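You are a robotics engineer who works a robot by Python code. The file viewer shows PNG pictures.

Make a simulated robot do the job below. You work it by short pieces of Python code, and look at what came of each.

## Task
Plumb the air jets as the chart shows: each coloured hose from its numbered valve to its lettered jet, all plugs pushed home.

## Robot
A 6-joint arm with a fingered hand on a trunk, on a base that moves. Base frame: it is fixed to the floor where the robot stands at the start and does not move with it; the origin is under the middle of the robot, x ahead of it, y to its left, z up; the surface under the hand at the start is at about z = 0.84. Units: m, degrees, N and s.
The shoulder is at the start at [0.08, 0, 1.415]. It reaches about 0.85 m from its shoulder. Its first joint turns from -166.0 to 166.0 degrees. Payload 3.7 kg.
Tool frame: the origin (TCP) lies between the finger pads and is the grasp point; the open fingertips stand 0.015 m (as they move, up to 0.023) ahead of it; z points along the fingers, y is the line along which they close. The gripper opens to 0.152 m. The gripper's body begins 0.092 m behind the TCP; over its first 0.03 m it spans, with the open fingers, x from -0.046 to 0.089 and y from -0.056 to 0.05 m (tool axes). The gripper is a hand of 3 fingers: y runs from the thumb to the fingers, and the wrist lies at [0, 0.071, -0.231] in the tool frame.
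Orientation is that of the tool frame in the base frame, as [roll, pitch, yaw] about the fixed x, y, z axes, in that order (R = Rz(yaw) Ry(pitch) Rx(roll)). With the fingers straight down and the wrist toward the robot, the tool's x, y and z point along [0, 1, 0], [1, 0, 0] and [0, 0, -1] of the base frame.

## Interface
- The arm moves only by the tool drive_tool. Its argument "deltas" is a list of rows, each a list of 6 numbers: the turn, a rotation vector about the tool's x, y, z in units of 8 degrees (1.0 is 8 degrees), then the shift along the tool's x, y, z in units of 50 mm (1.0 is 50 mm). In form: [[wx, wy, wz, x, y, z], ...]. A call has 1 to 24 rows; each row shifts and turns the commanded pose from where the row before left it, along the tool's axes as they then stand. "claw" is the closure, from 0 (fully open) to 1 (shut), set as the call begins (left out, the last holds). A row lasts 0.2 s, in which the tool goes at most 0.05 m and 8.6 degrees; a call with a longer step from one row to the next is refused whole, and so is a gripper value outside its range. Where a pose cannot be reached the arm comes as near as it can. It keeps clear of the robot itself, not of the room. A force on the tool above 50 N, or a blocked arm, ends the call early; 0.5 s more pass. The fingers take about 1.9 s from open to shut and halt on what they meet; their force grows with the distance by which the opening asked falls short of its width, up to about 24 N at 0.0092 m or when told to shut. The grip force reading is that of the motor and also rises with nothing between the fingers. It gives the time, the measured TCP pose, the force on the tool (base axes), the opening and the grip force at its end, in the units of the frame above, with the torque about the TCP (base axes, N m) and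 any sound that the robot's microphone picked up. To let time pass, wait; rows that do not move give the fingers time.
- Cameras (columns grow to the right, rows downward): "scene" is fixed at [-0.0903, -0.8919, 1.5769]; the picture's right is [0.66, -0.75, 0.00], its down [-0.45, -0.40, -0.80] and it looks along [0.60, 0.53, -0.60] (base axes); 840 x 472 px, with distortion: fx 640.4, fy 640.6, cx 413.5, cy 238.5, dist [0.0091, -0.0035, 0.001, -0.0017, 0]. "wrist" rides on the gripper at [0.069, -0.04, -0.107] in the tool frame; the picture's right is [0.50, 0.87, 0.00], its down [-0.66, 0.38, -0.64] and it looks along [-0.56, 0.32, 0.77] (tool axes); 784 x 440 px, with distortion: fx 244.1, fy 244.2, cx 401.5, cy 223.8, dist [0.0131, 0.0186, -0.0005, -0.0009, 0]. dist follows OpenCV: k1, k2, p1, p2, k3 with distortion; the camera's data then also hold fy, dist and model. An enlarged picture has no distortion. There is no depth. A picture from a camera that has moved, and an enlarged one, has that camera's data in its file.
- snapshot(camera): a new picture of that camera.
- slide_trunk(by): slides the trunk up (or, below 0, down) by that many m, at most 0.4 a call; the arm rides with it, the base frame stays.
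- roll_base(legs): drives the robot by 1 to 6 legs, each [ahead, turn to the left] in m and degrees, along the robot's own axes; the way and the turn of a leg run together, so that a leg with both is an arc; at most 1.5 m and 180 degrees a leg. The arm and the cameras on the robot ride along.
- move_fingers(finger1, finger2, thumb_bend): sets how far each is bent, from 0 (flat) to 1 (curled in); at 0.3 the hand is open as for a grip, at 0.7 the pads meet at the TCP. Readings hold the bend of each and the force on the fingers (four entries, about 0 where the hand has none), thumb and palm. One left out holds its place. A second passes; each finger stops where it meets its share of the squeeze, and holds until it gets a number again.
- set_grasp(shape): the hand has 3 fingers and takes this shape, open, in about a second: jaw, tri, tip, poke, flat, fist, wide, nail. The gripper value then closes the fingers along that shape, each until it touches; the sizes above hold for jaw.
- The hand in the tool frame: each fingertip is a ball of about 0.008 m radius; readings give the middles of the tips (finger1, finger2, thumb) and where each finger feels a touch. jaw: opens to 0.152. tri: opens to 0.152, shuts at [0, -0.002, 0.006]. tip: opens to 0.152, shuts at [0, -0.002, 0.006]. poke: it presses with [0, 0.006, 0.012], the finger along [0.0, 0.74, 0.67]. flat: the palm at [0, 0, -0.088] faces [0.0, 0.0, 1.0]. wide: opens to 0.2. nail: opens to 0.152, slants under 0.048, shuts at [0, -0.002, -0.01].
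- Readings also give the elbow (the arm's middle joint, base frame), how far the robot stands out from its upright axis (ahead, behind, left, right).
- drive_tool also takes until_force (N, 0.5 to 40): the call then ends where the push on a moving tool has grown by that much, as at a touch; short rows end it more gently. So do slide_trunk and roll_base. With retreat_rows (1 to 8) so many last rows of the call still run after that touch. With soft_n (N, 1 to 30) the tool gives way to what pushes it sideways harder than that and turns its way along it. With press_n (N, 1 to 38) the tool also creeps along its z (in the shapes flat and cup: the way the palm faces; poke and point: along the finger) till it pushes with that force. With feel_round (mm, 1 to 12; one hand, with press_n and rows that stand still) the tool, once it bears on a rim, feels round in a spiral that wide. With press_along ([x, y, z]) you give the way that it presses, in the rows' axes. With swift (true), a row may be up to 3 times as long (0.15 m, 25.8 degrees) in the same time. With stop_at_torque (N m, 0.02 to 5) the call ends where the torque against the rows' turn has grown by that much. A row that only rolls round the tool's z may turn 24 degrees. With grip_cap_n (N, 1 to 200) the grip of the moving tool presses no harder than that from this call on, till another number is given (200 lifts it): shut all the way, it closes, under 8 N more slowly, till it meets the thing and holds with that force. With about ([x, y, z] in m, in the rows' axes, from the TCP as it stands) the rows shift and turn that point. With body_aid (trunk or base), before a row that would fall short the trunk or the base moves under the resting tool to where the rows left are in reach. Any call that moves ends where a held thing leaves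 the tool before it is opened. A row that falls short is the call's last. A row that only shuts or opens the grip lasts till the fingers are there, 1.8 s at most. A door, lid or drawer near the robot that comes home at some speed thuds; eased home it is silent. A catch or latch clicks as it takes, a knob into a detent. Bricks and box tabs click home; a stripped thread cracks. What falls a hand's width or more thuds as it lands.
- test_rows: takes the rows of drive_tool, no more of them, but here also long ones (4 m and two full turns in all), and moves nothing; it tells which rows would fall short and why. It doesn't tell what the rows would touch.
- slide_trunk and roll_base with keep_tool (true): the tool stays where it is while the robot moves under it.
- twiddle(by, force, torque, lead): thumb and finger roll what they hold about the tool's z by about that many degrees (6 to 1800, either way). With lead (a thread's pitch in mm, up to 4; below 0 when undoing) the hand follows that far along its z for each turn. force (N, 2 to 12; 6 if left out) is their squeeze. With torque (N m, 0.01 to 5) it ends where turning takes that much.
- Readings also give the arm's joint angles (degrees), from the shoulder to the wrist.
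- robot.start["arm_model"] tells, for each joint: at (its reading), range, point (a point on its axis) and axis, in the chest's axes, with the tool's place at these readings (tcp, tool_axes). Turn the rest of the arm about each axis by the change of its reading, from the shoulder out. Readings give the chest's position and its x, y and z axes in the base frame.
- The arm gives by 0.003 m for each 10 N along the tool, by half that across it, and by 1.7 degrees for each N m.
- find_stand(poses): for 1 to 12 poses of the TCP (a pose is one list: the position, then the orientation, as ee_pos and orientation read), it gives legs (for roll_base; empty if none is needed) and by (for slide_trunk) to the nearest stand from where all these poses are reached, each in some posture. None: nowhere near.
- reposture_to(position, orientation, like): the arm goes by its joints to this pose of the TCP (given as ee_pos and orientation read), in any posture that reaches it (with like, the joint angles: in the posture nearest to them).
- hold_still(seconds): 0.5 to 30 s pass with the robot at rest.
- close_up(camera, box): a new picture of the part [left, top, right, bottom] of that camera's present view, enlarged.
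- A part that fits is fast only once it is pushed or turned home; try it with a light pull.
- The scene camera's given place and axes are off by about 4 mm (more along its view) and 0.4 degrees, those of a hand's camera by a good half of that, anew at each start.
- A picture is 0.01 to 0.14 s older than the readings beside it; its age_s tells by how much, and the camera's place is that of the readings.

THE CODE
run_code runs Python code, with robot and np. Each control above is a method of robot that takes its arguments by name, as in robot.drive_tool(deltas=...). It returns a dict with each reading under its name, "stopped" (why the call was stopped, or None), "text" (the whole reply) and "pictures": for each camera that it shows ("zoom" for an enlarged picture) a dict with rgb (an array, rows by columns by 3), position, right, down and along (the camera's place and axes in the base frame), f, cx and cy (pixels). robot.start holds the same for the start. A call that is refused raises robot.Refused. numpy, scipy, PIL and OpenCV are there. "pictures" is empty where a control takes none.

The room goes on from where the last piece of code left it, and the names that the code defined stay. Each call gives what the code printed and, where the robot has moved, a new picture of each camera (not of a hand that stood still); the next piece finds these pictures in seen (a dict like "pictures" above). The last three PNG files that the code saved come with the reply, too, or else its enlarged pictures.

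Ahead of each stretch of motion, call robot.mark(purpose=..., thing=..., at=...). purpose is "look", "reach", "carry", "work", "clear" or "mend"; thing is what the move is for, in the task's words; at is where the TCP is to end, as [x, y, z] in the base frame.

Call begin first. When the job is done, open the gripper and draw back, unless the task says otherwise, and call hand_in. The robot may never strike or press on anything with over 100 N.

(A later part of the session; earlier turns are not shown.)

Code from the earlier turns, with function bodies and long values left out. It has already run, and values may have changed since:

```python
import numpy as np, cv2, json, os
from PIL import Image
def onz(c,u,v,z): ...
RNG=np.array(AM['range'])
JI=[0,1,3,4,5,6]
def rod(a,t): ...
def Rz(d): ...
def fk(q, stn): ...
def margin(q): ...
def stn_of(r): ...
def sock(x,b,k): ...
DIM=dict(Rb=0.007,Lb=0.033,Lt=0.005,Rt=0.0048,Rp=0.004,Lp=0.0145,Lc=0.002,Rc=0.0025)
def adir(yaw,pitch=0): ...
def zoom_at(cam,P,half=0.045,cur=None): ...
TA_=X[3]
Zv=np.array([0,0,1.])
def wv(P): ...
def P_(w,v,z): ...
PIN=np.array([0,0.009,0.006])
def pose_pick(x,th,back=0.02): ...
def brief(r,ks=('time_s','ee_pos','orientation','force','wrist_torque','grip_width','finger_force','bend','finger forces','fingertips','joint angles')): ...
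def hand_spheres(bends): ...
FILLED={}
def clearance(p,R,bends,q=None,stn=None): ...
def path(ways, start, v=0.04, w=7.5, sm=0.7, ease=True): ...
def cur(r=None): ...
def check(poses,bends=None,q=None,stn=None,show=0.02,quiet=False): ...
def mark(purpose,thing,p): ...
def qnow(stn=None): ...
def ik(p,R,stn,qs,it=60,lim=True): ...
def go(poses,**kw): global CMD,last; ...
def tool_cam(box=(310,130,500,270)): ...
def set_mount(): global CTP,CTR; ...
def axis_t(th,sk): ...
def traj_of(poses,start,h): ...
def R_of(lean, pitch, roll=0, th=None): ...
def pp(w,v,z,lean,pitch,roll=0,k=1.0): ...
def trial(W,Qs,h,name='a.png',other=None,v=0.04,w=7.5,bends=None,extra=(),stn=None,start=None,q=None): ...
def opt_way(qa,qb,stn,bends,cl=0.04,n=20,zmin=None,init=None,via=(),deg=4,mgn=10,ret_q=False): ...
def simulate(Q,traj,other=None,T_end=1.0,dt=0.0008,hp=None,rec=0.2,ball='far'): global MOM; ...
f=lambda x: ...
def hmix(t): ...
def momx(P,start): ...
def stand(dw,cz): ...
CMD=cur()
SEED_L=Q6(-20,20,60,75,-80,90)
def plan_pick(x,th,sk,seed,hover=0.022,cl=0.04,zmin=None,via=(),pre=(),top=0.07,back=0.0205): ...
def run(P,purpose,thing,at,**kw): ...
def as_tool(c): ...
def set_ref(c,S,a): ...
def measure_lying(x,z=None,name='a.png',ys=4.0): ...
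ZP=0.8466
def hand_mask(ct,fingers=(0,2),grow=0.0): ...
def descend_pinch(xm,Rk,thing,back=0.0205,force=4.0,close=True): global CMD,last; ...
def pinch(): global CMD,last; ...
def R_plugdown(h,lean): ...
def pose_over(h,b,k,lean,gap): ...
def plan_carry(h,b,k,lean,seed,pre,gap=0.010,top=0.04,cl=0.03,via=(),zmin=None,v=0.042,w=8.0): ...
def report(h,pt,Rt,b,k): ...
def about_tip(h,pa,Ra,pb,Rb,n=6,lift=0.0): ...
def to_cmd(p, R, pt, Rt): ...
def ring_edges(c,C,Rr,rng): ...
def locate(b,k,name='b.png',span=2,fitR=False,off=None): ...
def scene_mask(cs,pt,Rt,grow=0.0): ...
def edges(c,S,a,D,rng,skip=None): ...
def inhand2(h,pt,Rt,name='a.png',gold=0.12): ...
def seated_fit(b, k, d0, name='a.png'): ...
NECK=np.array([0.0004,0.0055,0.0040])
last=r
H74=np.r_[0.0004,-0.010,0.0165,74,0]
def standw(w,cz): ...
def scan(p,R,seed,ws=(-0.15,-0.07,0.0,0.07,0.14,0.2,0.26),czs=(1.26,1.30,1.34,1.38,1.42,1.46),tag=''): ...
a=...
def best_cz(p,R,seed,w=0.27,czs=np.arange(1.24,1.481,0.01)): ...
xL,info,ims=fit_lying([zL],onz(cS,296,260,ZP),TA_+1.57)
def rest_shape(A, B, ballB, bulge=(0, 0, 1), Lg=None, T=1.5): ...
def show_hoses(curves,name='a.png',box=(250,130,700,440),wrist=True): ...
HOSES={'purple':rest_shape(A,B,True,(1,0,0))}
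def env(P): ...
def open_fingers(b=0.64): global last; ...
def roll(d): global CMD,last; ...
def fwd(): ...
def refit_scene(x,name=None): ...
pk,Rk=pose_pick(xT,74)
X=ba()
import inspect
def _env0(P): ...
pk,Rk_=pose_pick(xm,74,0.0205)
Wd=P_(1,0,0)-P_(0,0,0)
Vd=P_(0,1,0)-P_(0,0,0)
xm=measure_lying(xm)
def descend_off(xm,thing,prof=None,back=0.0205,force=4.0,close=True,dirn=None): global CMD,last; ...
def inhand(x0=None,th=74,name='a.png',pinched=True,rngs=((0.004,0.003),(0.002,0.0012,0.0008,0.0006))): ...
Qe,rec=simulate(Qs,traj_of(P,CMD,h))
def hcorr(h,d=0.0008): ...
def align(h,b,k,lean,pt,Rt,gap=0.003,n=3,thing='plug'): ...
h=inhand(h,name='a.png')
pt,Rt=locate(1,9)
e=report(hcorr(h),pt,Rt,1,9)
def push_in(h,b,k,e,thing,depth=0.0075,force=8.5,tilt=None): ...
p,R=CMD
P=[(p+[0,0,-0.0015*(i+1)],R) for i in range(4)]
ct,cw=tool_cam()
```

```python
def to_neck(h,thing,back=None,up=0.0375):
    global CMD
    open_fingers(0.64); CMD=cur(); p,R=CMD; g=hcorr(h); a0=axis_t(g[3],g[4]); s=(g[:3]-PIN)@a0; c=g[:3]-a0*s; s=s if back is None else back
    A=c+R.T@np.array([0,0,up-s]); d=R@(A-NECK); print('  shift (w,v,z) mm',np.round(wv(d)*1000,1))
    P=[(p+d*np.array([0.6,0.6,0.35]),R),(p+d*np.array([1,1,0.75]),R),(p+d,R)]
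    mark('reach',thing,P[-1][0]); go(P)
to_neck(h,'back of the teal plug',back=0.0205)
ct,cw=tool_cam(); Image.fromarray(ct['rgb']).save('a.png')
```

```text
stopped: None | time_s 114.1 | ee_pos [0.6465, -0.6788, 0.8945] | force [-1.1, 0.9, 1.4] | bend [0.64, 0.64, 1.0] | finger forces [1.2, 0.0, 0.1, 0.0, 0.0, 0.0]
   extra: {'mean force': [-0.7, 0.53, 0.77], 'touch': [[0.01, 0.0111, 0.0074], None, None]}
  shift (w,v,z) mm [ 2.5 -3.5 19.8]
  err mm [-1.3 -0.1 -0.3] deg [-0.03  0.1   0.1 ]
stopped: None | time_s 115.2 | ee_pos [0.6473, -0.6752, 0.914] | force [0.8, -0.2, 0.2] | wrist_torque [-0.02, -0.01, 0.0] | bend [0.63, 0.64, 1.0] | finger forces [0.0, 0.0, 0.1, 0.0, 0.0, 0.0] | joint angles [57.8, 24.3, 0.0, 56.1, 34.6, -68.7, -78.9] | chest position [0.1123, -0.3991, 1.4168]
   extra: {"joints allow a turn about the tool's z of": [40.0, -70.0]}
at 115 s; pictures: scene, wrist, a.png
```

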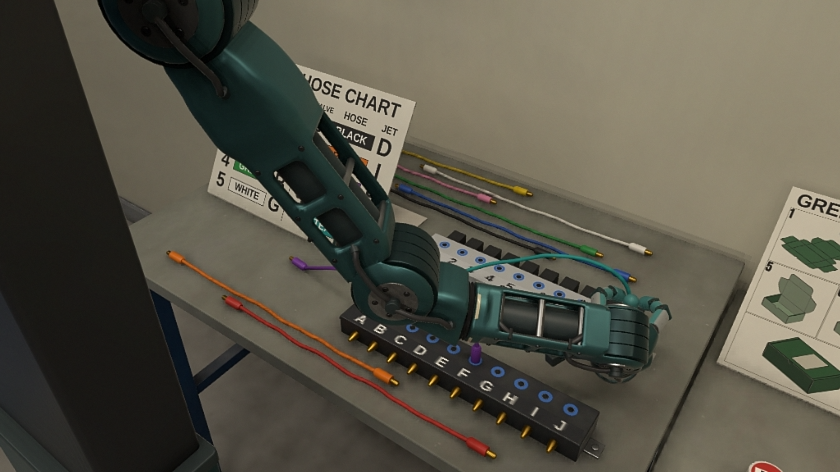

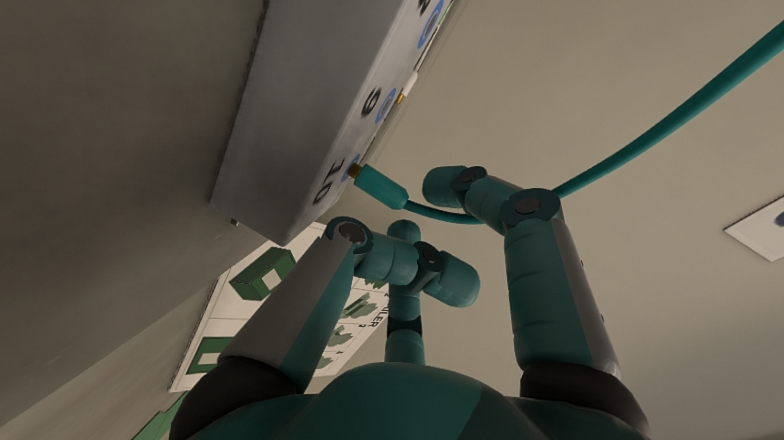

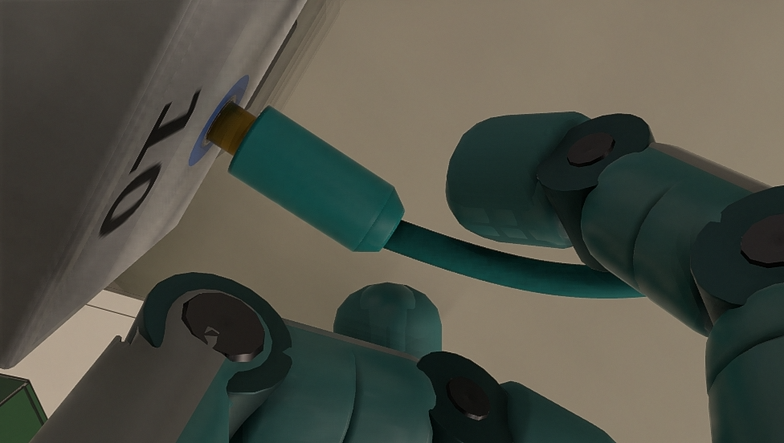

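```python
def neck_err(b,k):
    pt,Rt=locate(b,k); e=wv(pt+Rt@NECK-sock(X,b,k)); print('NECK - socket mm',np.round(e*1000,1)); return e
def push_home(thing,e=None,n=11,force=22):
    global last,CMD
    r=robot.move_fingers(finger1=0.9,finger2=0.9); last=r; brief(r,('time_s','ee_pos','force','bend','finger forces'))
    p,R=CMD; d=np.zeros(3) if e is None else -(Wd*e[0]+Vd*e[1]); P=[(p+d*min(1,(i+1)/2)+[0,0,-0.002*(i+1)],R) for i in range(n)]
    mark('work',thing,p+[0,0,-0.012]); r=go(P,until_force=force); print('SOUND:',[l for l in r['text'].split('\n') if 'heard' in l]); return r
e=neck_err(1,9)
if np.hypot(*e[:2])<0.0025:
    push_home('teal hose plug into valve 10',e)
    ct,cw=tool_cam(); Image.fromarray(ct['rgb']).save('a.png')
```

```text
locate: n [39, 40, 30] med px 0.05 tool - reading mm (w,v,z) [ 0.9 -1.2  1.1] deg [ 0.11 -0.05 -0.01] dR -0.00009
NECK - socket mm [-0.4  0.5 41.9]
stopped: None | time_s 117.8 | ee_pos [0.6479, -0.6749, 0.9149] | force [0.4, -0.2, 0.6] | bend [0.7, 0.7, 1.0] | finger forces [0.4, 0.2, 0.0, 0.0, 0.0, 0.0]
   extra: {'mean force': [0.55, 0.4, 0.61], 'touch': [[0.0054, -0.0012, 0.0058], None, None]}
  err mm [ 2.1 -2.5 14.6] deg [-0.5  -1.5   0.15]
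stopped: stopped in row 11: the force on the tool changed by as much as was asked; the commanded pose now lies on the row's line, as far along as the tool got | time_s 120.8 | ee_pos [0.6511, -0.677, 0.9069] | force [-1.0, 3.4, 8.2] | wrist_torque [0.02, -0.01, 0.0] | bend [0.7, 0.71, 1.0] | finger forces [5.6, 1.3, 0.1, 0.1, 0.0, 0.0] | joint angles [57.7, 26.1, 0.0, 49.8, 37.1, -64.2, -82.6] | chest position [0.1102, -0.3975, 1.4162]
   extra: {'touch': [[0.0062, 0.0011, 0.0041], [-0.0026, 0.0005, 0.0035], None], "joints allow a turn about the tool's z of": [30.0, -60.0], 'heard': 'snap', 'stopped in row 11': "the force on the tool changed by as much as was asked; the commanded pose now lies on the row's line, as far along as the tool got"}
SOUND: ['heard: snap']
at 121 s; pictures: scene, wrist, b.png, a.png
```

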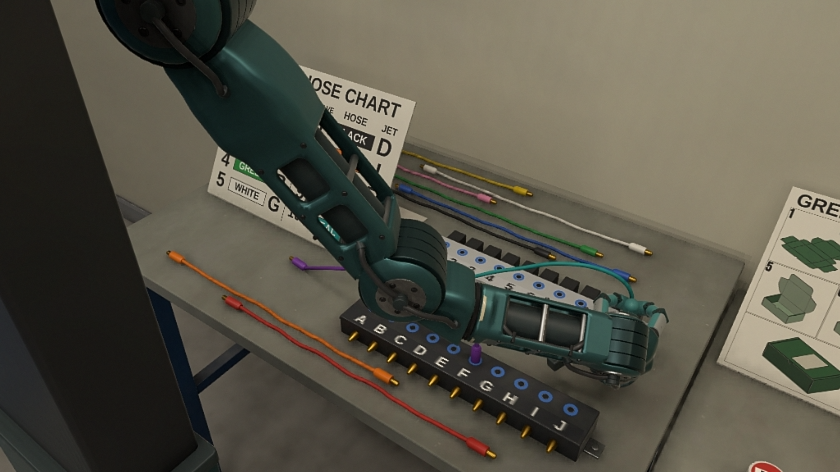

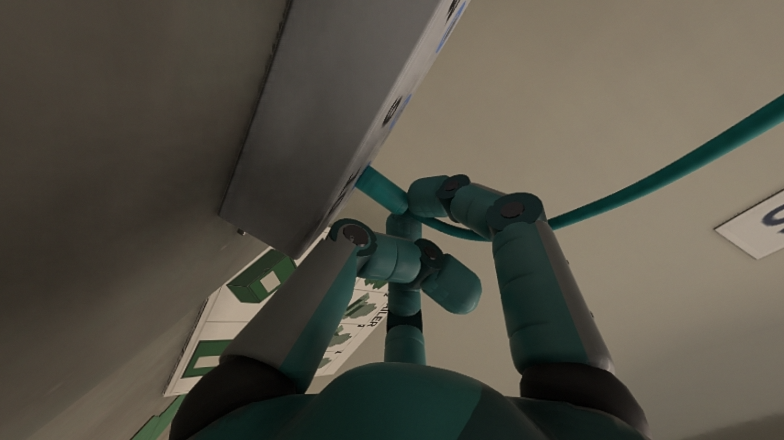

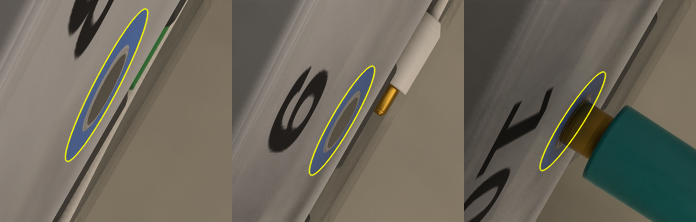

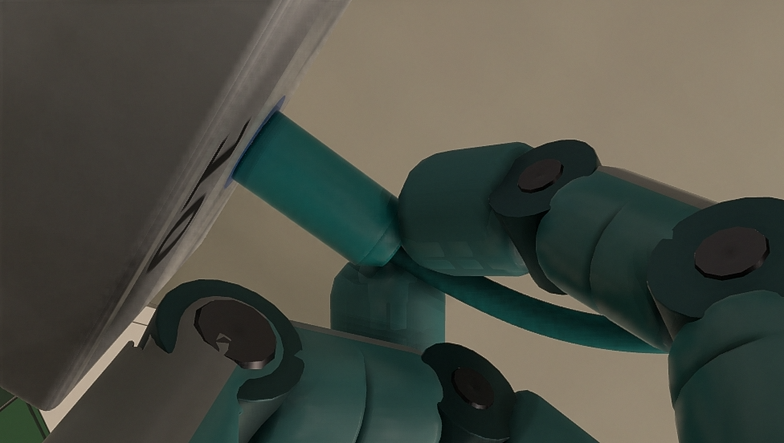

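```python
FILLED.add((1,9)); S10=wv(sock(X,1,9)); DOWN_=np.array([0,0,-1.])
Qe2,_=simulate(Qe,[(0,Qe[0]-(Qe[0]-Qe[2])/np.linalg.norm(Qe[0]-Qe[2])*0.013,DOWN_),(1.0,S10,DOWN_)]); print(Qe2[-3:])
HOSES['teal']=Qe2
show_hoses([(Qe2,(255,255,0)),(HOSES['purple'],(255,255,0))])
a=Qe2[-1]-Qe2[-3]; a/=np.linalg.norm(a); Ssh=Qe2[-1]-a*0.013; yaw=np.arctan2(-a[1],a[0]); xL=np.r_[P_(*Ssh),yaw+TA_,0]; print(Ssh,np.degrees(yaw))
pk,Rk=pose_pick(xL,74,0.0205)
for w in (-0.05,0,0.035,0.073,0.11):
    for cz in (1.38,1.416,1.44,1.46,1.48):
        st=standw(w,cz); o=[]
        for dz in (0,0.08):
            q,e=ik(pk+[0,0,dz],Rk,st,SEED_L,lim=False); c=clearance(pk+[0,0,dz],Rk,[.64,.64,1],q,st); o.append((np.round(q[JI]).astype(int).tolist(),round(margin(q)),{k:round(float(v[0]),3) for k,v in c.items() if v[0]<0.03 and k!='table'}))
        print(w,cz,o[0],o[1][1:])
print(RNG)
```

```text
Traceback (most recent call last):
  File "code83", line 1, in <module>
    FILLED.add((1,9)); S10=wv(sock(X,1,9)); DOWN_=np.array([0,0,-1.])
    ^^^^^^^^^^
AttributeError: 'dict' object has no attribute 'add'
at 121 s; pictures: none, as the robot has not moved
```

```python
print(FILLED); FILLED[(1,9)]='teal'; S10=wv(sock(X,1,9)); DOWN_=np.array([0,0,-1.])
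Qe2,_=simulate(Qe,[(0,Qe[0]-(Qe[0]-Qe[2])/np.linalg.norm(Qe[0]-Qe[2])*0.013,DOWN_),(1.0,S10,DOWN_)]); print(Qe2[-3:])
HOSES['teal']=Qe2
show_hoses([(Qe2,(255,255,0)),(HOSES['purple'],(255,255,0))])
a=Qe2[-1]-Qe2[-3]; a/=np.linalg.norm(a); Ssh=Qe2[-1]-a*0.013; yaw=np.arctan2(-a[1],a[0]); xL=np.r_[P_(*Ssh),yaw+TA_,0]; print(Ssh,np.degrees(yaw))
pk,Rk=pose_pick(xL,74,0.0205)
for w in (-0.05,0,0.035,0.073,0.11):
    for cz in (1.38,1.416,1.44,1.46,1.48):
        st=standw(w,cz); o=[]
        for dz in (0,0.08):
            q,e=ik(pk+[0,0,dz],Rk,st,SEED_L,lim=False); c=clearance(pk+[0,0,dz],Rk,[.64,.64,1],q,st); o.append((np.round(q[JI]).astype(int).tolist(),round(margin(q)),{k:round(float(v[0]),3) for k,v in c.items() if v[0]<0.03 and k!='table'}))
        print(w,cz,o[0],o[1][1:])
print(RNG)
```

```text
{(0, 5): 'purple'}
[[0.4842 0.3824 0.8463]
 [0.4783 0.3612 0.8463]
 [0.4726 0.341  0.8462]]
[0.4761 0.3535 0.8462] 105.64922118864891
-0.05 1.38 ([9, 39, 42, 51, -105, 67], 10, {'valves': 0.007, 'chart': 0.016, 'h_teal': 0.005}) (-2, {})
-0.05 1.416 ([9, 50, 14, 48, -91, 51], 12, {'valves': 0.007, 'chart': 0.016, 'h_teal': 0.005}) (2, {})
-0.05 1.44 ([9, 58, 14, 48, -83, 42], 12, {'valves': 0.007, 'chart': 0.016, 'h_teal': 0.005}) (6, {})
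-0.05 1.46 ([9, 55, 14, 48, -82, 42], 12, {'valves': 0.007, 'chart': 0.016, 'h_teal': 0.005}) (10, {})
-0.05 1.48 ([9, 49, 14, 48, -87, 47], 12, {'valves': 0.007, 'chart': 0.016, 'h_teal': 0.005}) (14, {})
0 1.38 ([10, 26, 65, 53, -113, 75], 2, {'valves': 0.007, 'chart': 0.016, 'h_teal': 0.005}) (-7, {})
0 1.416 ([10, 28, 54, 51, -107, 68], 8, {'valves': 0.007, 'chart': 0.016, 'h_teal': 0.005}) (-3, {})
0 1.44 ([10, 30, 45, 49, -102, 62], 13, {'valves': 0.007, 'chart': 0.016, 'h_teal': 0.005}) (0, {})
0 1.46 ([10, 33, 33, 48, -97, 56], 18, {'valves': 0.007, 'chart': 0.016, 'h_teal': 0.005}) (2, {})
0 1.48 ([10, 46, 14, 48, -83, 41], 12, {'valves': 0.007, 'chart': 0.016, 'h_teal': 0.005}) (5, {})
0.035 1.38 ([11, 19, 76, 55, -116, 78], -1, {'valves': 0.007, 'chart': 0.016, 'h_purple': 0.027, 'h_teal': 0.005}) (-9, {})
0.035 1.416 ([11, 20, 67, 52, -111, 71], 4, {'valves': 0.007, 'chart': 0.016, 'h_teal': 0.005}) (-6, {})
0.035 1.44 ([11, 21, 60, 50, -107, 66], 8, {'valves': 0.007, 'chart': 0.016, 'h_teal': 0.005}) (-3, {})
0.035 1.46 ([11, 23, 52, 49, -103, 62], 12, {'valves': 0.007, 'chart': 0.016, 'h_teal': 0.005}) (-1, {})
0.035 1.48 ([11, 25, 43, 48, -99, 57], 16, {'valves': 0.007, 'chart': 0.016, 'h_teal': 0.005}) (2, {})
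0.073 1.38 ([12, 12, 86, 56, -119, 81], -4, {'valves': 0.007, 'chart': 0.016, 'h_purple': 0.02, 'h_teal': 0.005}) (-12, {})
0.073 1.416 ([12, 13, 78, 53, -114, 73], 1, {'valves': 0.007, 'chart': 0.016, 'h_teal': 0.005}) (-8, {})
0.073 1.44 ([12, 14, 71, 51, -110, 69], 5, {'valves': 0.007, 'chart': 0.016, 'h_teal': 0.005}) (-6, {})
0.073 1.46 ([12, 15, 65, 50, -107, 65], 8, {'valves': 0.007, 'chart': 0.016, 'h_teal': 0.005}) (-4, {})
0.073 1.48 ([12, 16, 58, 48, -104, 60], 11, {'valves': 0.007, 'chart': 0.016, 'h_teal': 0.005}) (-1, {})
0.11 1.38 ([14, 6, 94, 57, -121, 82], -6, {'valves': 0.007, 'chart': 0.016, 'h_purple': 0.015, 'h_teal': 0.005}) (-14, {})
0.11 1.416 ([14, 6, 86, 53, -116, 74], -1, {'valves': 0.007, 'chart': 0.016, 'h_teal': 0.005}) (-11, {})
0.11 1.44 ([14, 7, 80, 51, -113, 70], 2, {'valves': 0.007, 'chart': 0.016, 'h_teal': 0.005}) (-8, {})
0.11 1.46 ([14, 8, 75, 50, -110, 66], 5, {'valves': 0.007, 'chart': 0.016, 'h_teal': 0.005}) (-6, {})
0.11 1.48 ([14, 9, 69, 48, -107, 62], 8, {'valves': 0.007, 'chart': 0.016, 'h_teal': 0.005}) (-3, {})
[[-164.  164.]
 [ -66.  124.]
 [   0.    0.]
 [   2.  147.]
 [-164.  164.]
 [-115.   55.]
 [-172.  172.]]
at 121 s; pictures: a.png
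```

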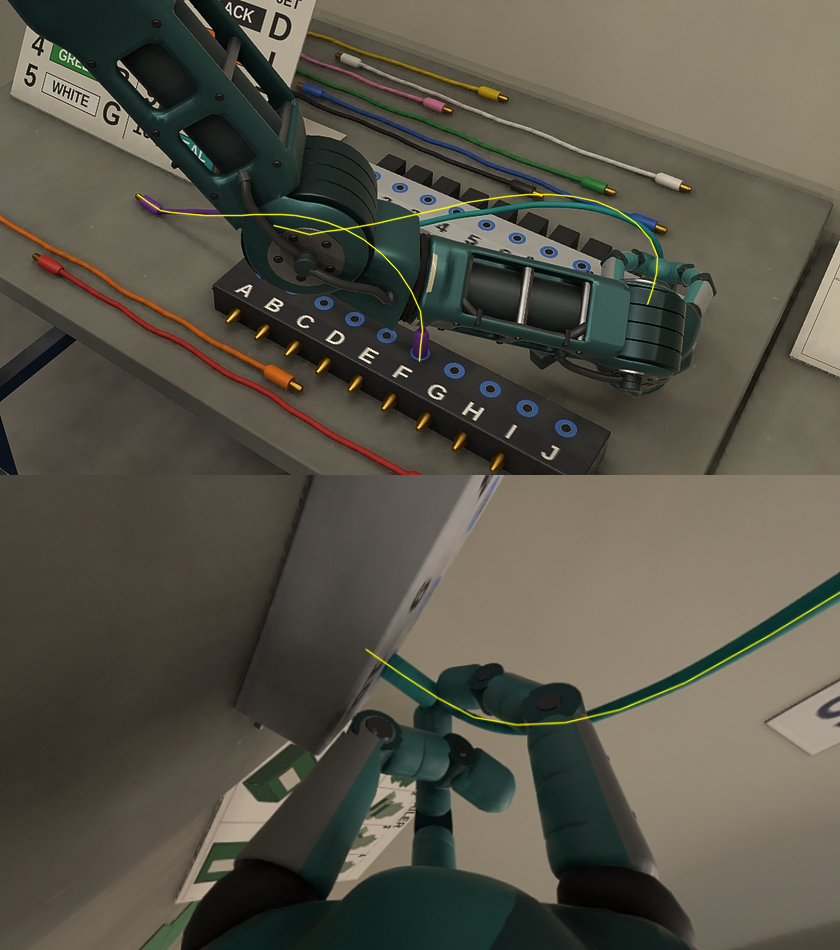

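```python
def trunk(by,**kw):
    global last,CMD
    r=robot.slide_trunk(by=float(by),**kw); last=r; brief(r,('time_s','ee_pos','force','joint angles','chest position')); CMD=cur()
def lean_of(R):
    z=wv(-R[:,2]); return np.degrees(np.arctan2(-z[1],z[0]))%360
def retreat_ways(dist=0.05,up=0.02):
    p,R=CMD; hz=-R[:,2].copy(); hz[2]=0; hz/=np.linalg.norm(hz); return [(p+hz*0.012+[0,0,0.006],R,0.5),(p+hz*dist+[0,0,up],R)]
CMD=cur(); W=retreat_ways(); P=path(W,CMD); check(P,[.64,.64,1]); check([(W[-1][0]+[0,0,z],W[-1][1]) for z in (0.02,0.04,0.055)],[.64,.64,1])
mark('clear','teal hose plug in valve 10',W[-1][0]+[0,0,0.055]); open_fingers(0.64); CMD=cur(); go(P); trunk(0.055)
```

```text
rows 3 ikerr 0.0000 margin 40 (2, [64, 21, 63, 36, -75, -83]) max dq 6 end [64, 21, 63, 36, -75, -83] {'jets': (0.0086, 'cam', 1), 'plug10': (0.0059, 'f1.tip', 0), 'h_teal': (0.0008, 'f1.tip', 0)}
rows 3 ikerr 0.0000 margin 30 (2, [64, 20, 77, 35, -85, -76]) max dq 19 end [64, 20, 77, 35, -85, -76] {}
stopped: None | time_s 122.4 | ee_pos [0.6523, -0.6783, 0.902] | force [0.4, 0.9, -0.6] | bend [0.64, 0.64, 1.0] | finger forces [0.0, 0.0, 0.0, 0.0, 0.2, 0.1]
   extra: {'mean force': [-0.26, 0.83, 1.8]}
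  err mm [-1.3  0.8  0.3] deg [ 0.2   0.37 -0.31]
stopped: None | time_s 123.5 | ee_pos [0.6017, -0.6897, 0.9272] | force [-0.1, -0.5, 0.0] | wrist_torque [0.01, -0.01, -0.02] | bend [0.64, 0.64, 0.99] | finger forces [0.1, 0.0, 0.0, 0.1, 0.0, 0.0] | joint angles [64.4, 20.1, 0.0, 65.0, 35.6, -75.7, -82.2] | chest position [0.1124, -0.3992, 1.4155]
   extra: {"joints allow a turn about the tool's z of": [50.0, -70.0]}
stopped: None | time_s 124.7 | ee_pos [0.6015, -0.6887, 0.9822] | force [-0.6, 0.0, -0.3] | joint angles [64.4, 20.3, 0.0, 64.6, 35.8, -75.4, -82.4] | chest position [0.1121, -0.3994, 1.4723]
at 125 s; pictures: scene, wrist
```

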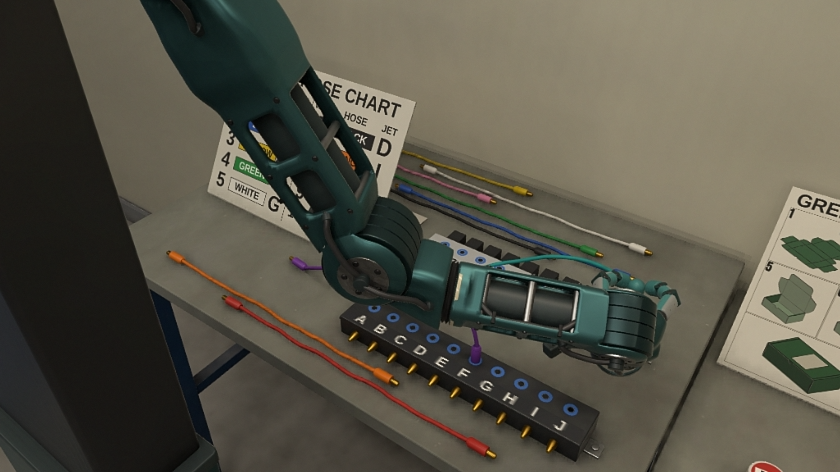

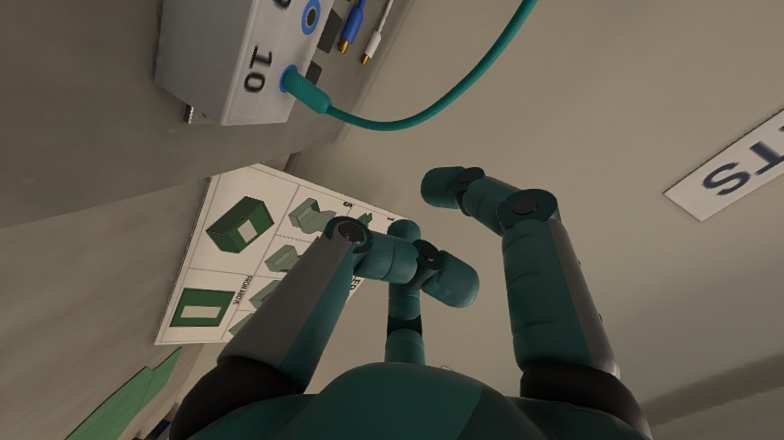

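```python
stn=stn_of(last)
def rolled(pk,Rk,a,deg,dp):
    Rr=rod(a,np.radians(deg))@Rk; return pk+Rk@PIN-Rr@PIN+dp,Rr
for deg in (-20,-12,12,20):
    p_,R_=rolled(pk,Rk,adir(xL[3]),deg,np.array([0,0,0.07])); q,e=ik(p_,R_,stn,SEED_L,lim=False); print(deg,np.round(q[JI]),margin(q),{k:(round(float(v[0]),3),v[1]) for k,v in clearance(p_,R_,[.64,.64,1],q,stn).items() if v[0]<0.05})
q,e=ik(pk,Rk,stn,SEED_L,lim=False);print(np.round(q[JI]),{k:(round(float(v[0]),3),v[1]) for k,v in clearance(pk,Rk,[.64,.64,1],q,stn).items() if v[0]<0.05})
```

```text
-20 [  19.    2.   92.   58. -111.   58.] 4.350776752646297 {'h_purple': (0.019, 'f2.0')}
-12 [  16.    6.   88.   56. -113.   66.] 2.2311490301028556 {'h_purple': (0.022, 'f2.0')}
12 [   9.   20.   68.   51. -117.   83.] -1.8487870830710875 {'valves': (0.046, 'f1.1'), 'chart': (0.012, 'cam'), 'h_purple': (0.042, 'f2.1')}
20 [   8.   26.   57.   49. -116.   86.] -1.4821893818073448 {'valves': (0.041, 'f1.1'), 'chart': (0.003, 'cam'), 'h_purple': (0.045, 'f2.1')}
[  12.   16.   60.   49. -105.   62.] {'table': (0.001, 'f1.tip'), 'jets': (0.034, 'f2.0'), 'valves': (0.007, 'f1.1'), 'chart': (0.016, 'cam'), 'h_purple': (0.044, 'f2.0'), 'h_teal': (0.005, 'f1.tip')}
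at 125 s; pictures: none, as the robot has not moved
```

```python
for dy in (0,15,30):
  for pit in (-15,0,15,30):
    R_=Rz(dy)@Rk@rod(np.array([1.,0,0]),np.radians(-pit)) if False else rod(Zv,np.radians(dy))@Rk@rod(np.array([1.,0,0]),np.radians(-pit))
    p_=pk+Rk@PIN-R_@PIN+[0,0,0.07]-Wd*0.01; q,e=ik(p_,R_,stn,SEED_L,lim=False); print(dy,pit,np.round(q[JI]),round(margin(q)),{k:(round(float(v[0]),3),v[1]) for k,v in clearance(p_,R_,[.64,.64,1],q,stn).items() if v[0]<0.04})
```

```text
0 -15 [  19.   18.   65.   63. -120.   69.] -5 {'h_purple': (0.024, 'f2.0')}
0 0 [  13.   11.   83.   54. -116.   77.] -1 {'h_purple': (0.022, 'f2.0')}
0 15 [   4.    7.   94.   41. -112.   82.] 3 {'chart': (0.039, 'cam'), 'h_purple': (0.023, 'f2.1')}
0 30 [  -7.    4.   99.   27. -107.   87.] 8 {'chart': (0.037, 'cam'), 'h_purple': (0.023, 'f2.1')}
15 -15 [  15.   25.   53.   55. -127.   58.] -12 {'h_purple': (0.039, 'f2.1')}
15 0 [  10.   16.   76.   49. -124.   66.] -9 {'h_purple': (0.034, 'f2.0')}
15 15 [   3.   10.   91.   39. -120.   70.] -5 {'h_purple': (0.03, 'f2.1')}
15 30 [  -7.    4.   99.   26. -113.   74.] 2 {'h_purple': (0.026, 'f2.1')}
30 -15 [  10.   34.   37.   43. -130.   43.] -15 {}
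30 0 [   6.   20.   69.   42. -131.   54.] -16 {}
30 15 [   1.   12.   88.   34. -127.   57.] -12 {'h_purple': (0.039, 'f2.1')}
30 30 [  -7.    5.   99.   23. -119.   59.] -4 {'h_purple': (0.033, 'f2.1')}
at 125 s; pictures: none, as the robot has not moved
```

```python
def pose_var(pk,Rk,dy,pit,dp):
    R_=rod(Zv,np.radians(dy))@Rk@rod(np.array([1.,0,0]),np.radians(-pit)); return pk+Rk@PIN-R_@PIN+dp,R_
p_,R_=pose_var(pk,Rk,-5,15,np.array([0,0,0.06])-Wd*0.003); qb,e=ik(p_,R_,stn,SEED_L,lim=False); print(np.round(qb[JI]),margin(qb))
W=opt_way(qnow(),qb,stn,last['bend'],cl=0.035,mgn=6); P=path(W,CMD,v=0.048,w=8.2); check(P,show=0.035)
for i,(a,b) in enumerate(P): print(i,np.round(wv(a+b@PIN),3),np.round(wv(b[:,2]),2))
```

```text
[   4.    7.   92.   41. -107.   84.] 8.242915477439212
rows 16 ikerr 0.0000 margin 6 (10, [17, 8, 100, 32, -109, 45]) max dq 13 end [4, 7, 92, 41, -107, 84] {'chart': (0.0234, 'cam', 15), 'h_purple': (0.0233, 'f2.0', 15), 'h_teal': (0.0329, 'f2.1', 7)}
0 [0.542 0.733 0.999] [ 0.95 -0.15 -0.27]
1 [0.552 0.715 1.011] [ 0.93 -0.13 -0.33]
2 [0.565 0.695 1.02 ] [ 0.91 -0.1  -0.39]
3 [0.578 0.672 1.024] [ 0.89 -0.07 -0.45]
4 [0.59  0.646 1.024] [ 0.86 -0.03 -0.51]
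5 [0.598 0.618 1.02 ] [ 0.82 -0.   -0.57]
6 [0.602 0.588 1.012] [ 0.77  0.02 -0.63]
7 [0.6   0.558 1.002] [ 0.72  0.04 -0.7 ]
8 [0.592 0.528 0.989] [ 0.65  0.05 -0.76]
9 [0.579 0.499 0.976] [ 0.57  0.06 -0.82]
10 [0.562 0.473 0.962] [ 0.48  0.06 -0.88]
11 [0.543 0.449 0.948] [ 0.38  0.06 -0.92]
12 [0.523 0.426 0.935] [ 0.27  0.05 -0.96]
13 [0.504 0.405 0.923] [ 0.16  0.03 -0.99]
14 [0.488 0.385 0.914] [ 0.06  0.   -1.  ]
15 [0.479 0.373 0.908] [-0.   -0.02 -1.  ]
at 125 s; pictures: none, as the robot has not moved
```

```python
run(P,'reach','teal hose, free plug',pk)
z=zoom_at('wrist',xL[:3],0.07); Image.fromarray(z['rgb']).save('a.png')
```

```text
err mm [-2.1 -1.9  0.3] deg [-0.23 -0.28  0.25]
stopped: None | time_s 128.4 | ee_pos [0.5098, -0.3155, 0.9147] | force [-0.8, 0.2, -0.5] | wrist_torque [0.01, 0.01, 0.01] | bend [0.64, 0.64, 0.99] | finger forces [0.0, 0.0, 0.0, 0.0, 0.0, 0.0] | joint angles [4.1, 6.6, 0.0, 92.7, 41.1, -107.1, 84.2] | chest position [0.1121, -0.3992, 1.4723]
   extra: {"joints allow a turn about the tool's z of": [80.0, -10.0]}
at 128 s; pictures: scene, wrist, a.png
```

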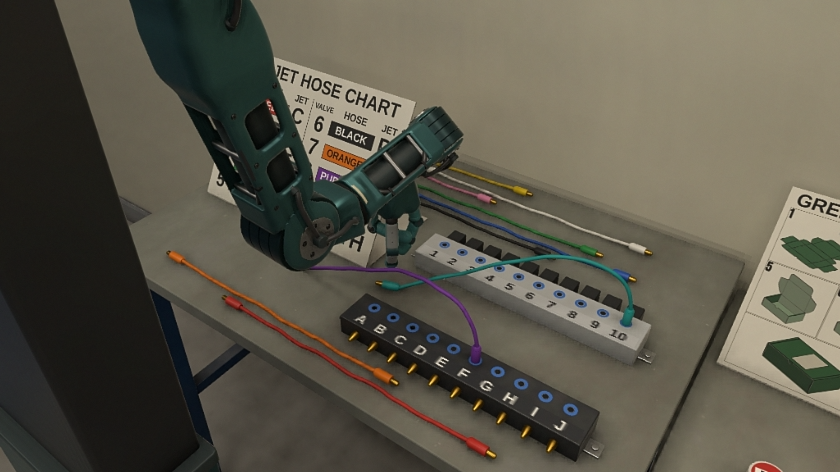

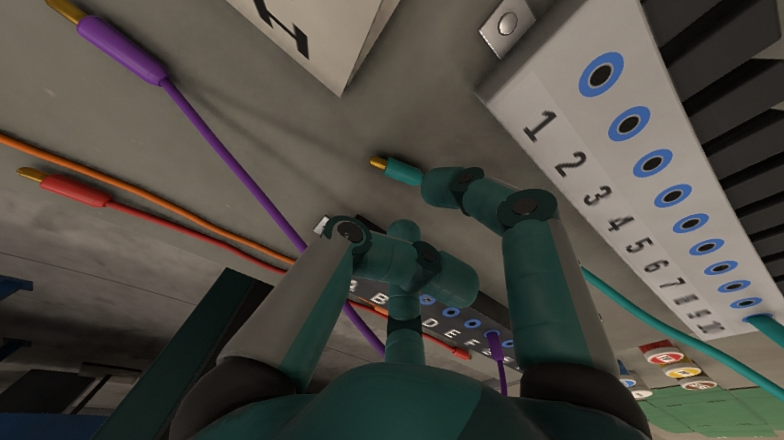

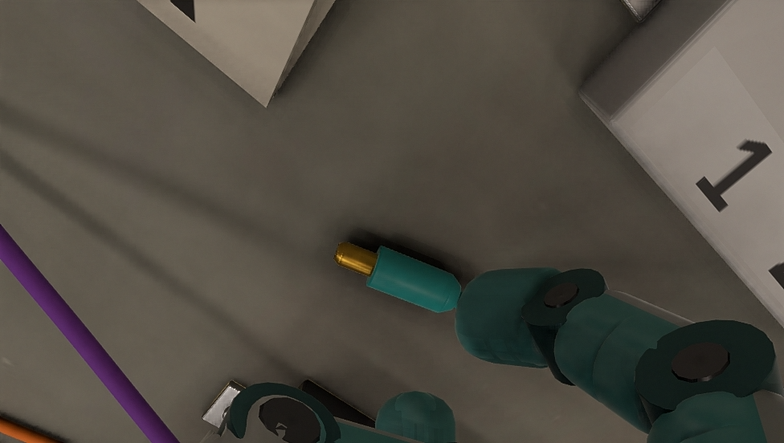

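```python
def guess_from_px(c,tip,rear):
    A=onz(c,np.array(tip,float),ZP); B=onz(c,np.array(rear,float),ZP); a=(A-B)/np.linalg.norm(A-B); S=(A+B)/2+a*0.0085
    yaw=[y for y in np.radians(np.arange(-180,360,0.25)) ]; y=min(yaw,key=lambda y:np.linalg.norm(adir(y)-a)+1e-4*abs(y-1.0)); return np.r_[S,y,0]
x0=guess_from_px(z,(337,253),(460,297)); print(wv(x0[:3]),np.degrees(x0[3]-TA_))
xs=refit_scene(x0); xm=measure_lying(x0)
pk,Rk=pose_pick(xm,74,0.0205); stn=stn_of(last)
for dz in (0,0.022):
    q,e=ik(pk+[0,0,dz],Rk,stn,SEED_L,lim=False);print(np.round(q[JI]),{k:(round(float(v[0]),3),v[1]) for k,v in clearance(pk+[0,0,dz],Rk,[.64,.64,1],q,stn).items() if v[0]<0.05})
```

```text
Traceback (most recent call last):
  File "code90", line 4, in <module>
    x0=guess_from_px(z,(337,253),(460,297)); print(wv(x0[:3]),np.degrees(x0[3]-TA_))
  File "code90", line 2, in guess_from_px
    A=onz(c,np.array(tip,float),ZP); B=onz(c,np.array(rear,float),ZP); a=(A-B)/np.linalg.norm(A-B); S=(A+B)/2+a*0.0085
TypeError: onz() missing 1 required positional argument: 'z'
at 128 s; pictures: none, as the robot has not moved
```

```python
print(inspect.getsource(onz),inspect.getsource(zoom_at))
def guess_from_px(c,tip,rear):
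    A=onz(c,tip[0],tip[1],ZP); B=onz(c,rear[0],rear[1],ZP); a=(A-B)/np.linalg.norm(A-B); S=(A+B)/2+a*0.0085
    y=min(np.radians(np.arange(-180,180,0.25)),key=lambda y:np.linalg.norm(adir(y)-a)); return np.r_[S,y,0]
x0=guess_from_px(z,(337,253),(460,297)); print(wv(x0[:3]),np.degrees(x0[3]-TA_))
xs=refit_scene(x0); xm=measure_lying(x0)
pk,Rk=pose_pick(xm,74,0.0205); stn=stn_of(last)
for dz in (0,0.022):
    q,e=ik(pk+[0,0,dz],Rk,stn,SEED_L,lim=False);print(np.round(q[JI]),{k:(round(float(v[0]),3),v[1]) for k,v in clearance(pk+[0,0,dz],Rk,[.64,.64,1],q,stn).items() if v[0]<0.05})
```

```text
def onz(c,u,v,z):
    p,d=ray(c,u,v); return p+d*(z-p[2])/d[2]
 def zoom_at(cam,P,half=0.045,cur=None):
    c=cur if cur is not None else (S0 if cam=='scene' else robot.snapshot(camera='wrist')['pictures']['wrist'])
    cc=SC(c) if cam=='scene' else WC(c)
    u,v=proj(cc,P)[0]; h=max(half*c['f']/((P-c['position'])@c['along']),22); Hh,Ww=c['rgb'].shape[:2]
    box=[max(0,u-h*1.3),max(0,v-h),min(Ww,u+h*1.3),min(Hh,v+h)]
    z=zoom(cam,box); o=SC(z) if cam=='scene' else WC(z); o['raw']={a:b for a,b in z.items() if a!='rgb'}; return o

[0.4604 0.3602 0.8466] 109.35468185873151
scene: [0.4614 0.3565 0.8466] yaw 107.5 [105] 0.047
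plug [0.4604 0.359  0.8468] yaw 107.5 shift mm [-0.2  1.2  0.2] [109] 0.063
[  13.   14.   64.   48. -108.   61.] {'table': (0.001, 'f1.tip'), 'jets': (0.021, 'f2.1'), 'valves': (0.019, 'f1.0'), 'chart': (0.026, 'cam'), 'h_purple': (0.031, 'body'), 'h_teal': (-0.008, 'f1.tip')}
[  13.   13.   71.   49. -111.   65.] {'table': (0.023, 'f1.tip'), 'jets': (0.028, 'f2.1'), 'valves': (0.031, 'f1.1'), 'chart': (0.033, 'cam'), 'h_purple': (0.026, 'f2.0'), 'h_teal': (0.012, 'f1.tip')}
at 128 s; pictures: a.png
```

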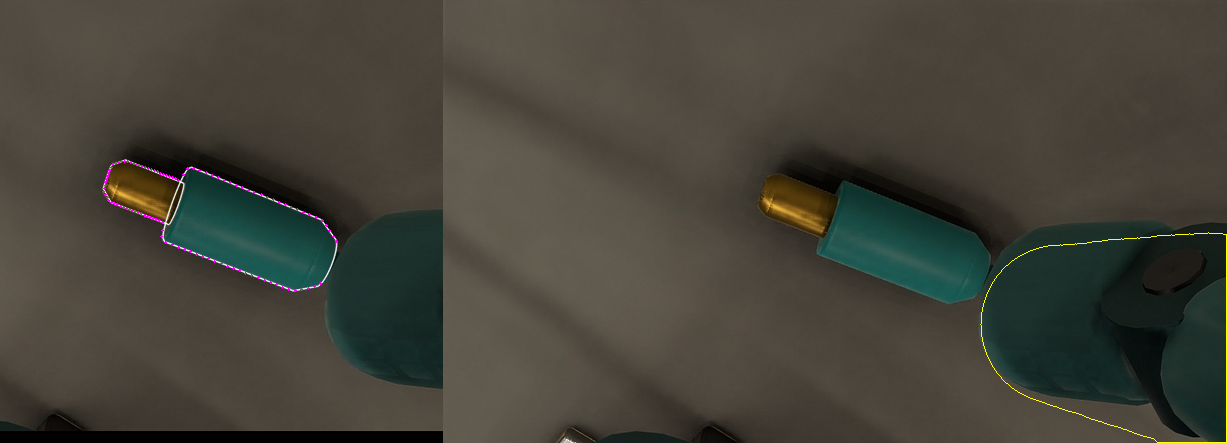

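```python
def half_arch(b,k,x,bulge=(0,0,1)):
    return rest_shape((wv(sock(X,b,k)),DOWN_),(wv(x[:3]),wv(adir(x[3]))),True,bulge=bulge)
HOSES['teal']=half_arch(1,9,xm)
def finish_pick(xm,thing,hover=0.022,back=0.0205,prof=None,dirn=None):
    pk,Rk=pose_pick(xm,74,back); e0=CMD[0]-cur()[0]
    P=path([(pk+[0,0,hover]+e0*0.5,Rk)],CMD,v=0.03,w=7); q,mm,em,wo=check(P); assert mm>1
    run(P,'reach',thing,pk); x2=measure_lying(xm,name='b.png'); assert np.linalg.norm(x2[:3]-xm[:3])<0.005
    descend_off(x2,thing,prof=prof,back=back,dirn=dirn); return inhand(H74)
h=finish_pick(xm,'teal hose, free plug')
```

```text
rows 4 ikerr 0.0000 margin 4 (3, [13, 13, 70, 49, -111, 65]) max dq 7 end [13, 13, 70, 49, -111, 65] {'h_purple': (0.0194, 'f2.0', 1), 'h_teal': (0.0162, 'f2.tip', 3)}
  err mm [ 0.6 -1.1 -0.3] deg [-0.1  -0.26  0.03]
stopped: None | time_s 129.6 | ee_pos [0.5018, -0.3223, 0.8786] | force [0.0, -0.1, 0.6] | wrist_torque [-0.02, 0.02, 0.0] | bend [0.64, 0.64, 1.0] | finger forces [0.0, 0.0, 0.1, 0.0, 0.1, 0.0] | joint angles [13.3, 12.6, 0.0, 70.9, 49.3, -111.3, 65.4] | chest position [0.1121, -0.3994, 1.4723]
   extra: {"joints allow a turn about the tool's z of": [100.0, 0.0]}
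plug [0.4608 0.3579 0.8479] yaw 107.3 shift mm [0.3 1.1 1.1] [99] 0.042
delta mm [ -0.6  -1.4 -21.4]
  err mm [-1.5 -1.   4.1] deg [-0.24 -0.21  0.03]
stopped: stopped in row 10: the force on the tool changed by as much as was asked; the commanded pose now lies on the row's line, as far along as the tool got | time_s 132.2 | ee_pos [0.499, -0.3209, 0.8582] | force [0.1, -0.4, 3.4] | wrist_torque [-0.04, -0.02, -0.01] | bend [0.64, 0.64, 1.0] | finger forces [2.3, 1.5, 0.1, 0.0, 0.0, 0.1] | joint angles [13.1, 13.3, 0.0, 65.4, 47.9, -107.9, 61.8] | chest position [0.1109, -0.4001, 1.4726]
   extra: {'touch': [[0.0131, 0.0129, 0.016], [-0.0138, 0.0133, 0.0159], None], "joints allow a turn about the tool's z of": [100.0, -20.0], 'stopped in row 10': "the force on the tool changed by as much as was asked; the commanded pose now lies on the row's line, as far along as the tool got"}
  above pick height mm 2.0 lateral [-1.1 -1. ]
stopped: None | time_s 133.4 | ee_pos [0.4988, -0.322, 0.8584] | force [-0.2, -0.4, -0.5] | bend [0.68, 0.67, 1.0] | finger forces [6.6, 6.0, 0.0, 0.0, 0.0, 0.0] | fingertips [[0.0121, 0.0068, 0.0051], [-0.0134, 0.0073, 0.0048], [-0.0002, 0.0289, -0.0429]]
   extra: {'mean force': [0.17, 0.24, 0.84], 'touch': [[0.0057, 0.0068, 0.0056], [-0.0074, 0.0078, 0.0069], None]}
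stopped: None | time_s 134.2 | ee_pos [0.4988, -0.322, 0.8584] | force [-0.6, 0.7, 0.5] | bend [0.69, 0.68, 1.0] | finger forces [11.2, 10.4, 0.0, 0.0, 0.0, 0.0] | fingertips [[0.0109, 0.0064, 0.0041], [-0.0115, 0.0067, 0.0052], [0.0001, 0.0295, -0.0409]]
   extra: {'mean force': [0.2, -0.25, -0.04], 'touch': [[0.0052, 0.007, 0.0047], [-0.0073, 0.0082, 0.0073], None]}
in hand: shoulder [-0.0004 -0.0115  0.012 ] theta 75.0 skew -2.8 pinch back 0.0214 x 0.0006 out 0.0005 [95] med 0.070 tipmid -0.0003
at 134 s; pictures: scene, wrist, b.png, a.png
```

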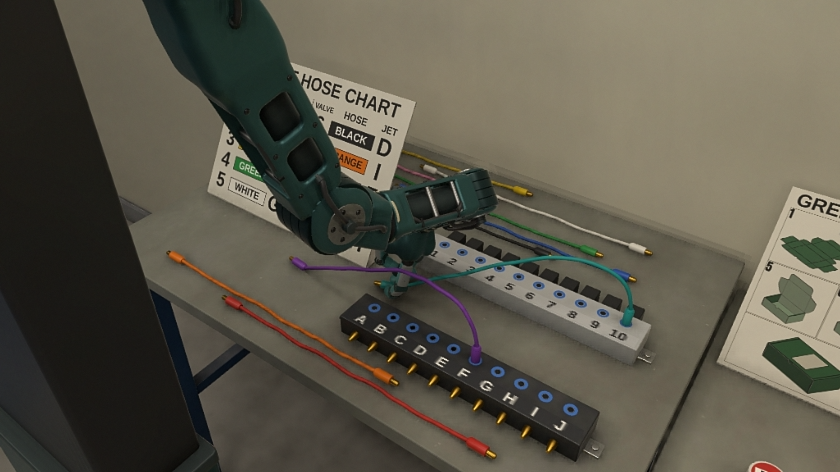

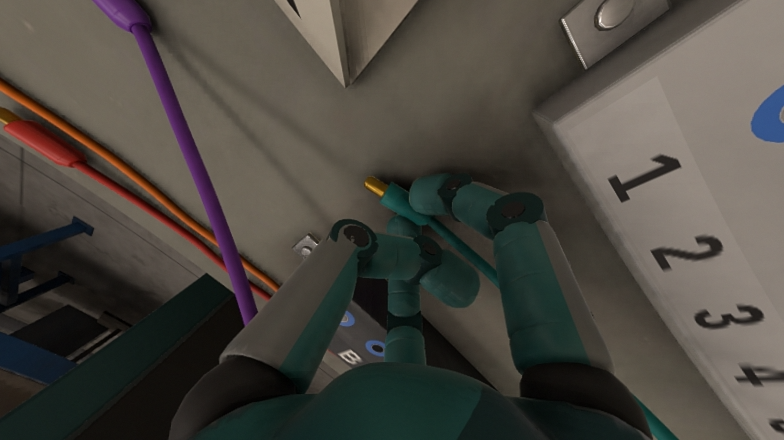

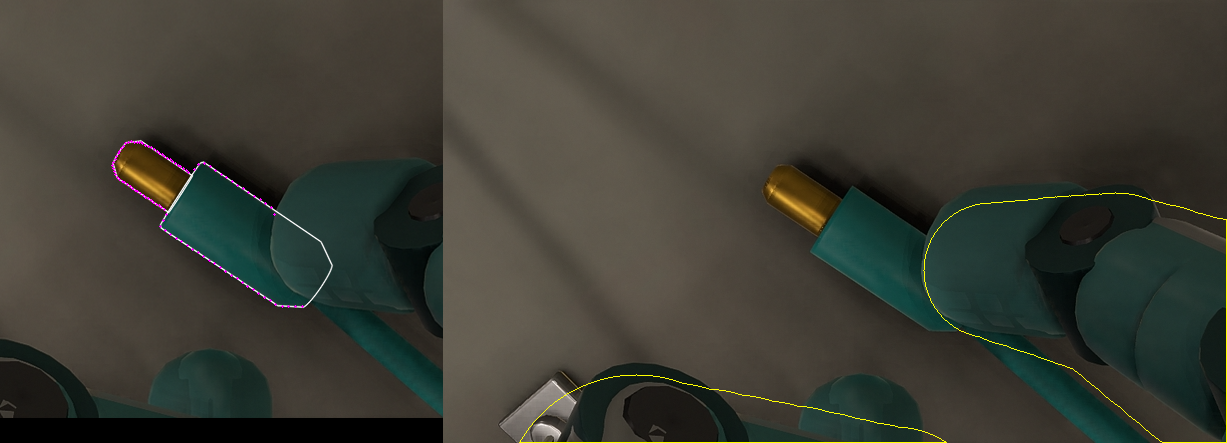

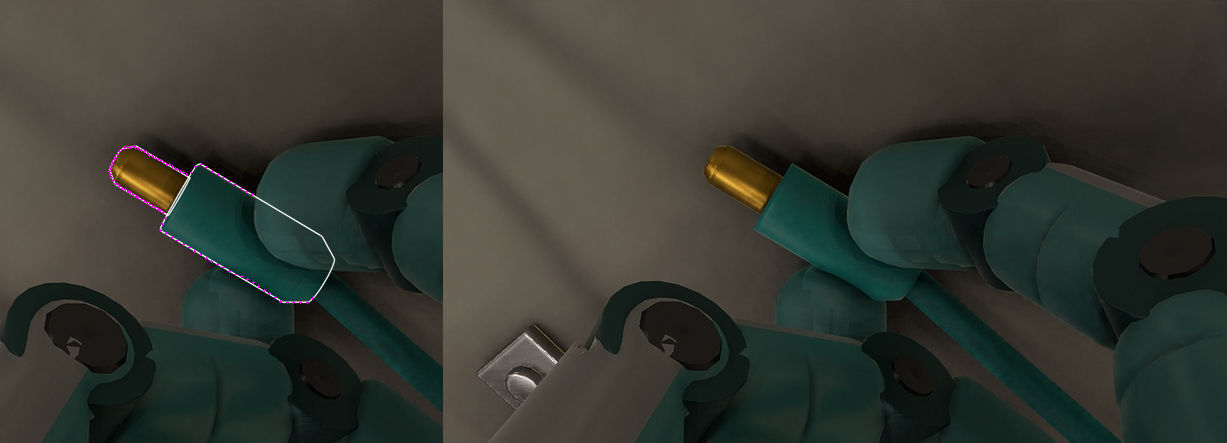

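```python
Qs=HOSES.pop('teal')[::-1].copy(); stn=stn_of(last)
def leans(h,b,k,ls,seed,st=None):
    st=st or stn_of(last)
    for lean in ls:
        p,R=pose_over(h,b,k,lean,0.05); q0,e0=ik(p,R,st,seed,lim=False); pe,Re=pose_over(h,b,k,lean,-0.008); q,e=ik(pe,Re,st,seed,lim=False)
        print(lean,np.round(q[JI]),'%.4f'%max(e,e0),'%.0f %.0f'%(margin(q),margin(q0)),{k_:(round(float(v_[0]),4),v_[1]) for k_,v_ in clearance(pe,Re,[.64,.64,1],q,st).items() if v_[0]<0.03})
leans(h,0,7,(160,170,180,190,200),np.array([70,0,0,90,40,-80,-80.]))
def hose_gap(P,rec,bends=None,skip=3):
    # least distance between the simulated carried hose and the hand (not the tips) / other hoses / chart
    S,N=hand_spheres(bends or last['bend']); keep=[i for i,n in enumerate(N) if 'tip' not in n or n[1]=='3']; out={}; q=qnow(); st=stn_of(last)
    for i,(p,R) in enumerate(P):
        if i+1>=len(rec): break
        Q=rec[i+1]; M=np.vstack([Q[skip:-2],(Q[skip+1:-2]+Q[skip:-3])/2]); C=wv(S[keep,:3]@R.T+p); d=np.linalg.norm(C[:,None]-M[None],axis=2)-S[keep,3:4]-0.003
        j=np.unravel_index(d.argmin(),d.shape)[0]; c={'hand':(d.min(),N[keep[j]])}
        q,_=ik(p,R,st,q,lim=False); pts=fk(q,st)[2]; A=wv(np.array([pts[3]*(1-t)+pts[4]*t for t in np.linspace(0,1,8)])); c['fore']=(np.linalg.norm(A[:,None]-M[None],axis=2).min()-0.048,'')
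        Mw=np.array([P_(*m) for m in np.vstack([Q,(Q[1:]+Q[:-1])/2])])
        for k,dd in env(Mw).items():
            if k.startswith('h_') or k in('chart','poster','wall'): c[k]=(dd.min()-0.003,'')
        for k,(v,n) in c.items():
            if v<out.get(k,(9,))[0]: out[k]=(round(float(v),3),n,i)
    print('  hose gaps',{k:v for k,v in out.items() if v[0]<0.03})
```

```text
160 [ 80. -15.  88.  36. -62. -73.] 0.0000 51 43 {'table': (0.0299, 'cam'), 'jets': (0.0087, 'f3.0'), 'nozzles': (0.0051, 'f3.0'), 'plugF': (0.0197, 'f1.1'), 'h_purple': (0.017, 'f1.1')}
170 [ 84. -10.  84.  37. -70. -85.] 0.0000 45 34 {'table': (0.0299, 'cam'), 'jets': (0.0109, 'f3.1'), 'nozzles': (0.0056, 'f3.0'), 'plugF': (0.0241, 'f1.1'), 'h_purple': (0.0248, 'f1.1')}
180 [ 85.  -4.  78.  36. -77. -94.] 0.0000 38 27 {'table': (0.0299, 'cam'), 'jets': (0.0115, 'f3.1'), 'nozzles': (0.0059, 'f3.0'), 'plugF': (0.0281, 'f1.1')}
190 [  85.    3.   70.   35.  -82. -102.] 0.0000 33 22 {'table': (0.0299, 'cam'), 'jets': (0.011, 'f3.1'), 'nozzles': (0.0057, 'f3.0')}
200 [  84.   10.   61.   33.  -84. -110.] 0.0000 31 18 {'table': (0.03, 'f3.0'), 'jets': (0.0094, 'f3.1'), 'nozzles': (0.0052, 'f3.0')}
at 134 s; pictures: none, as the robot has not moved
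```

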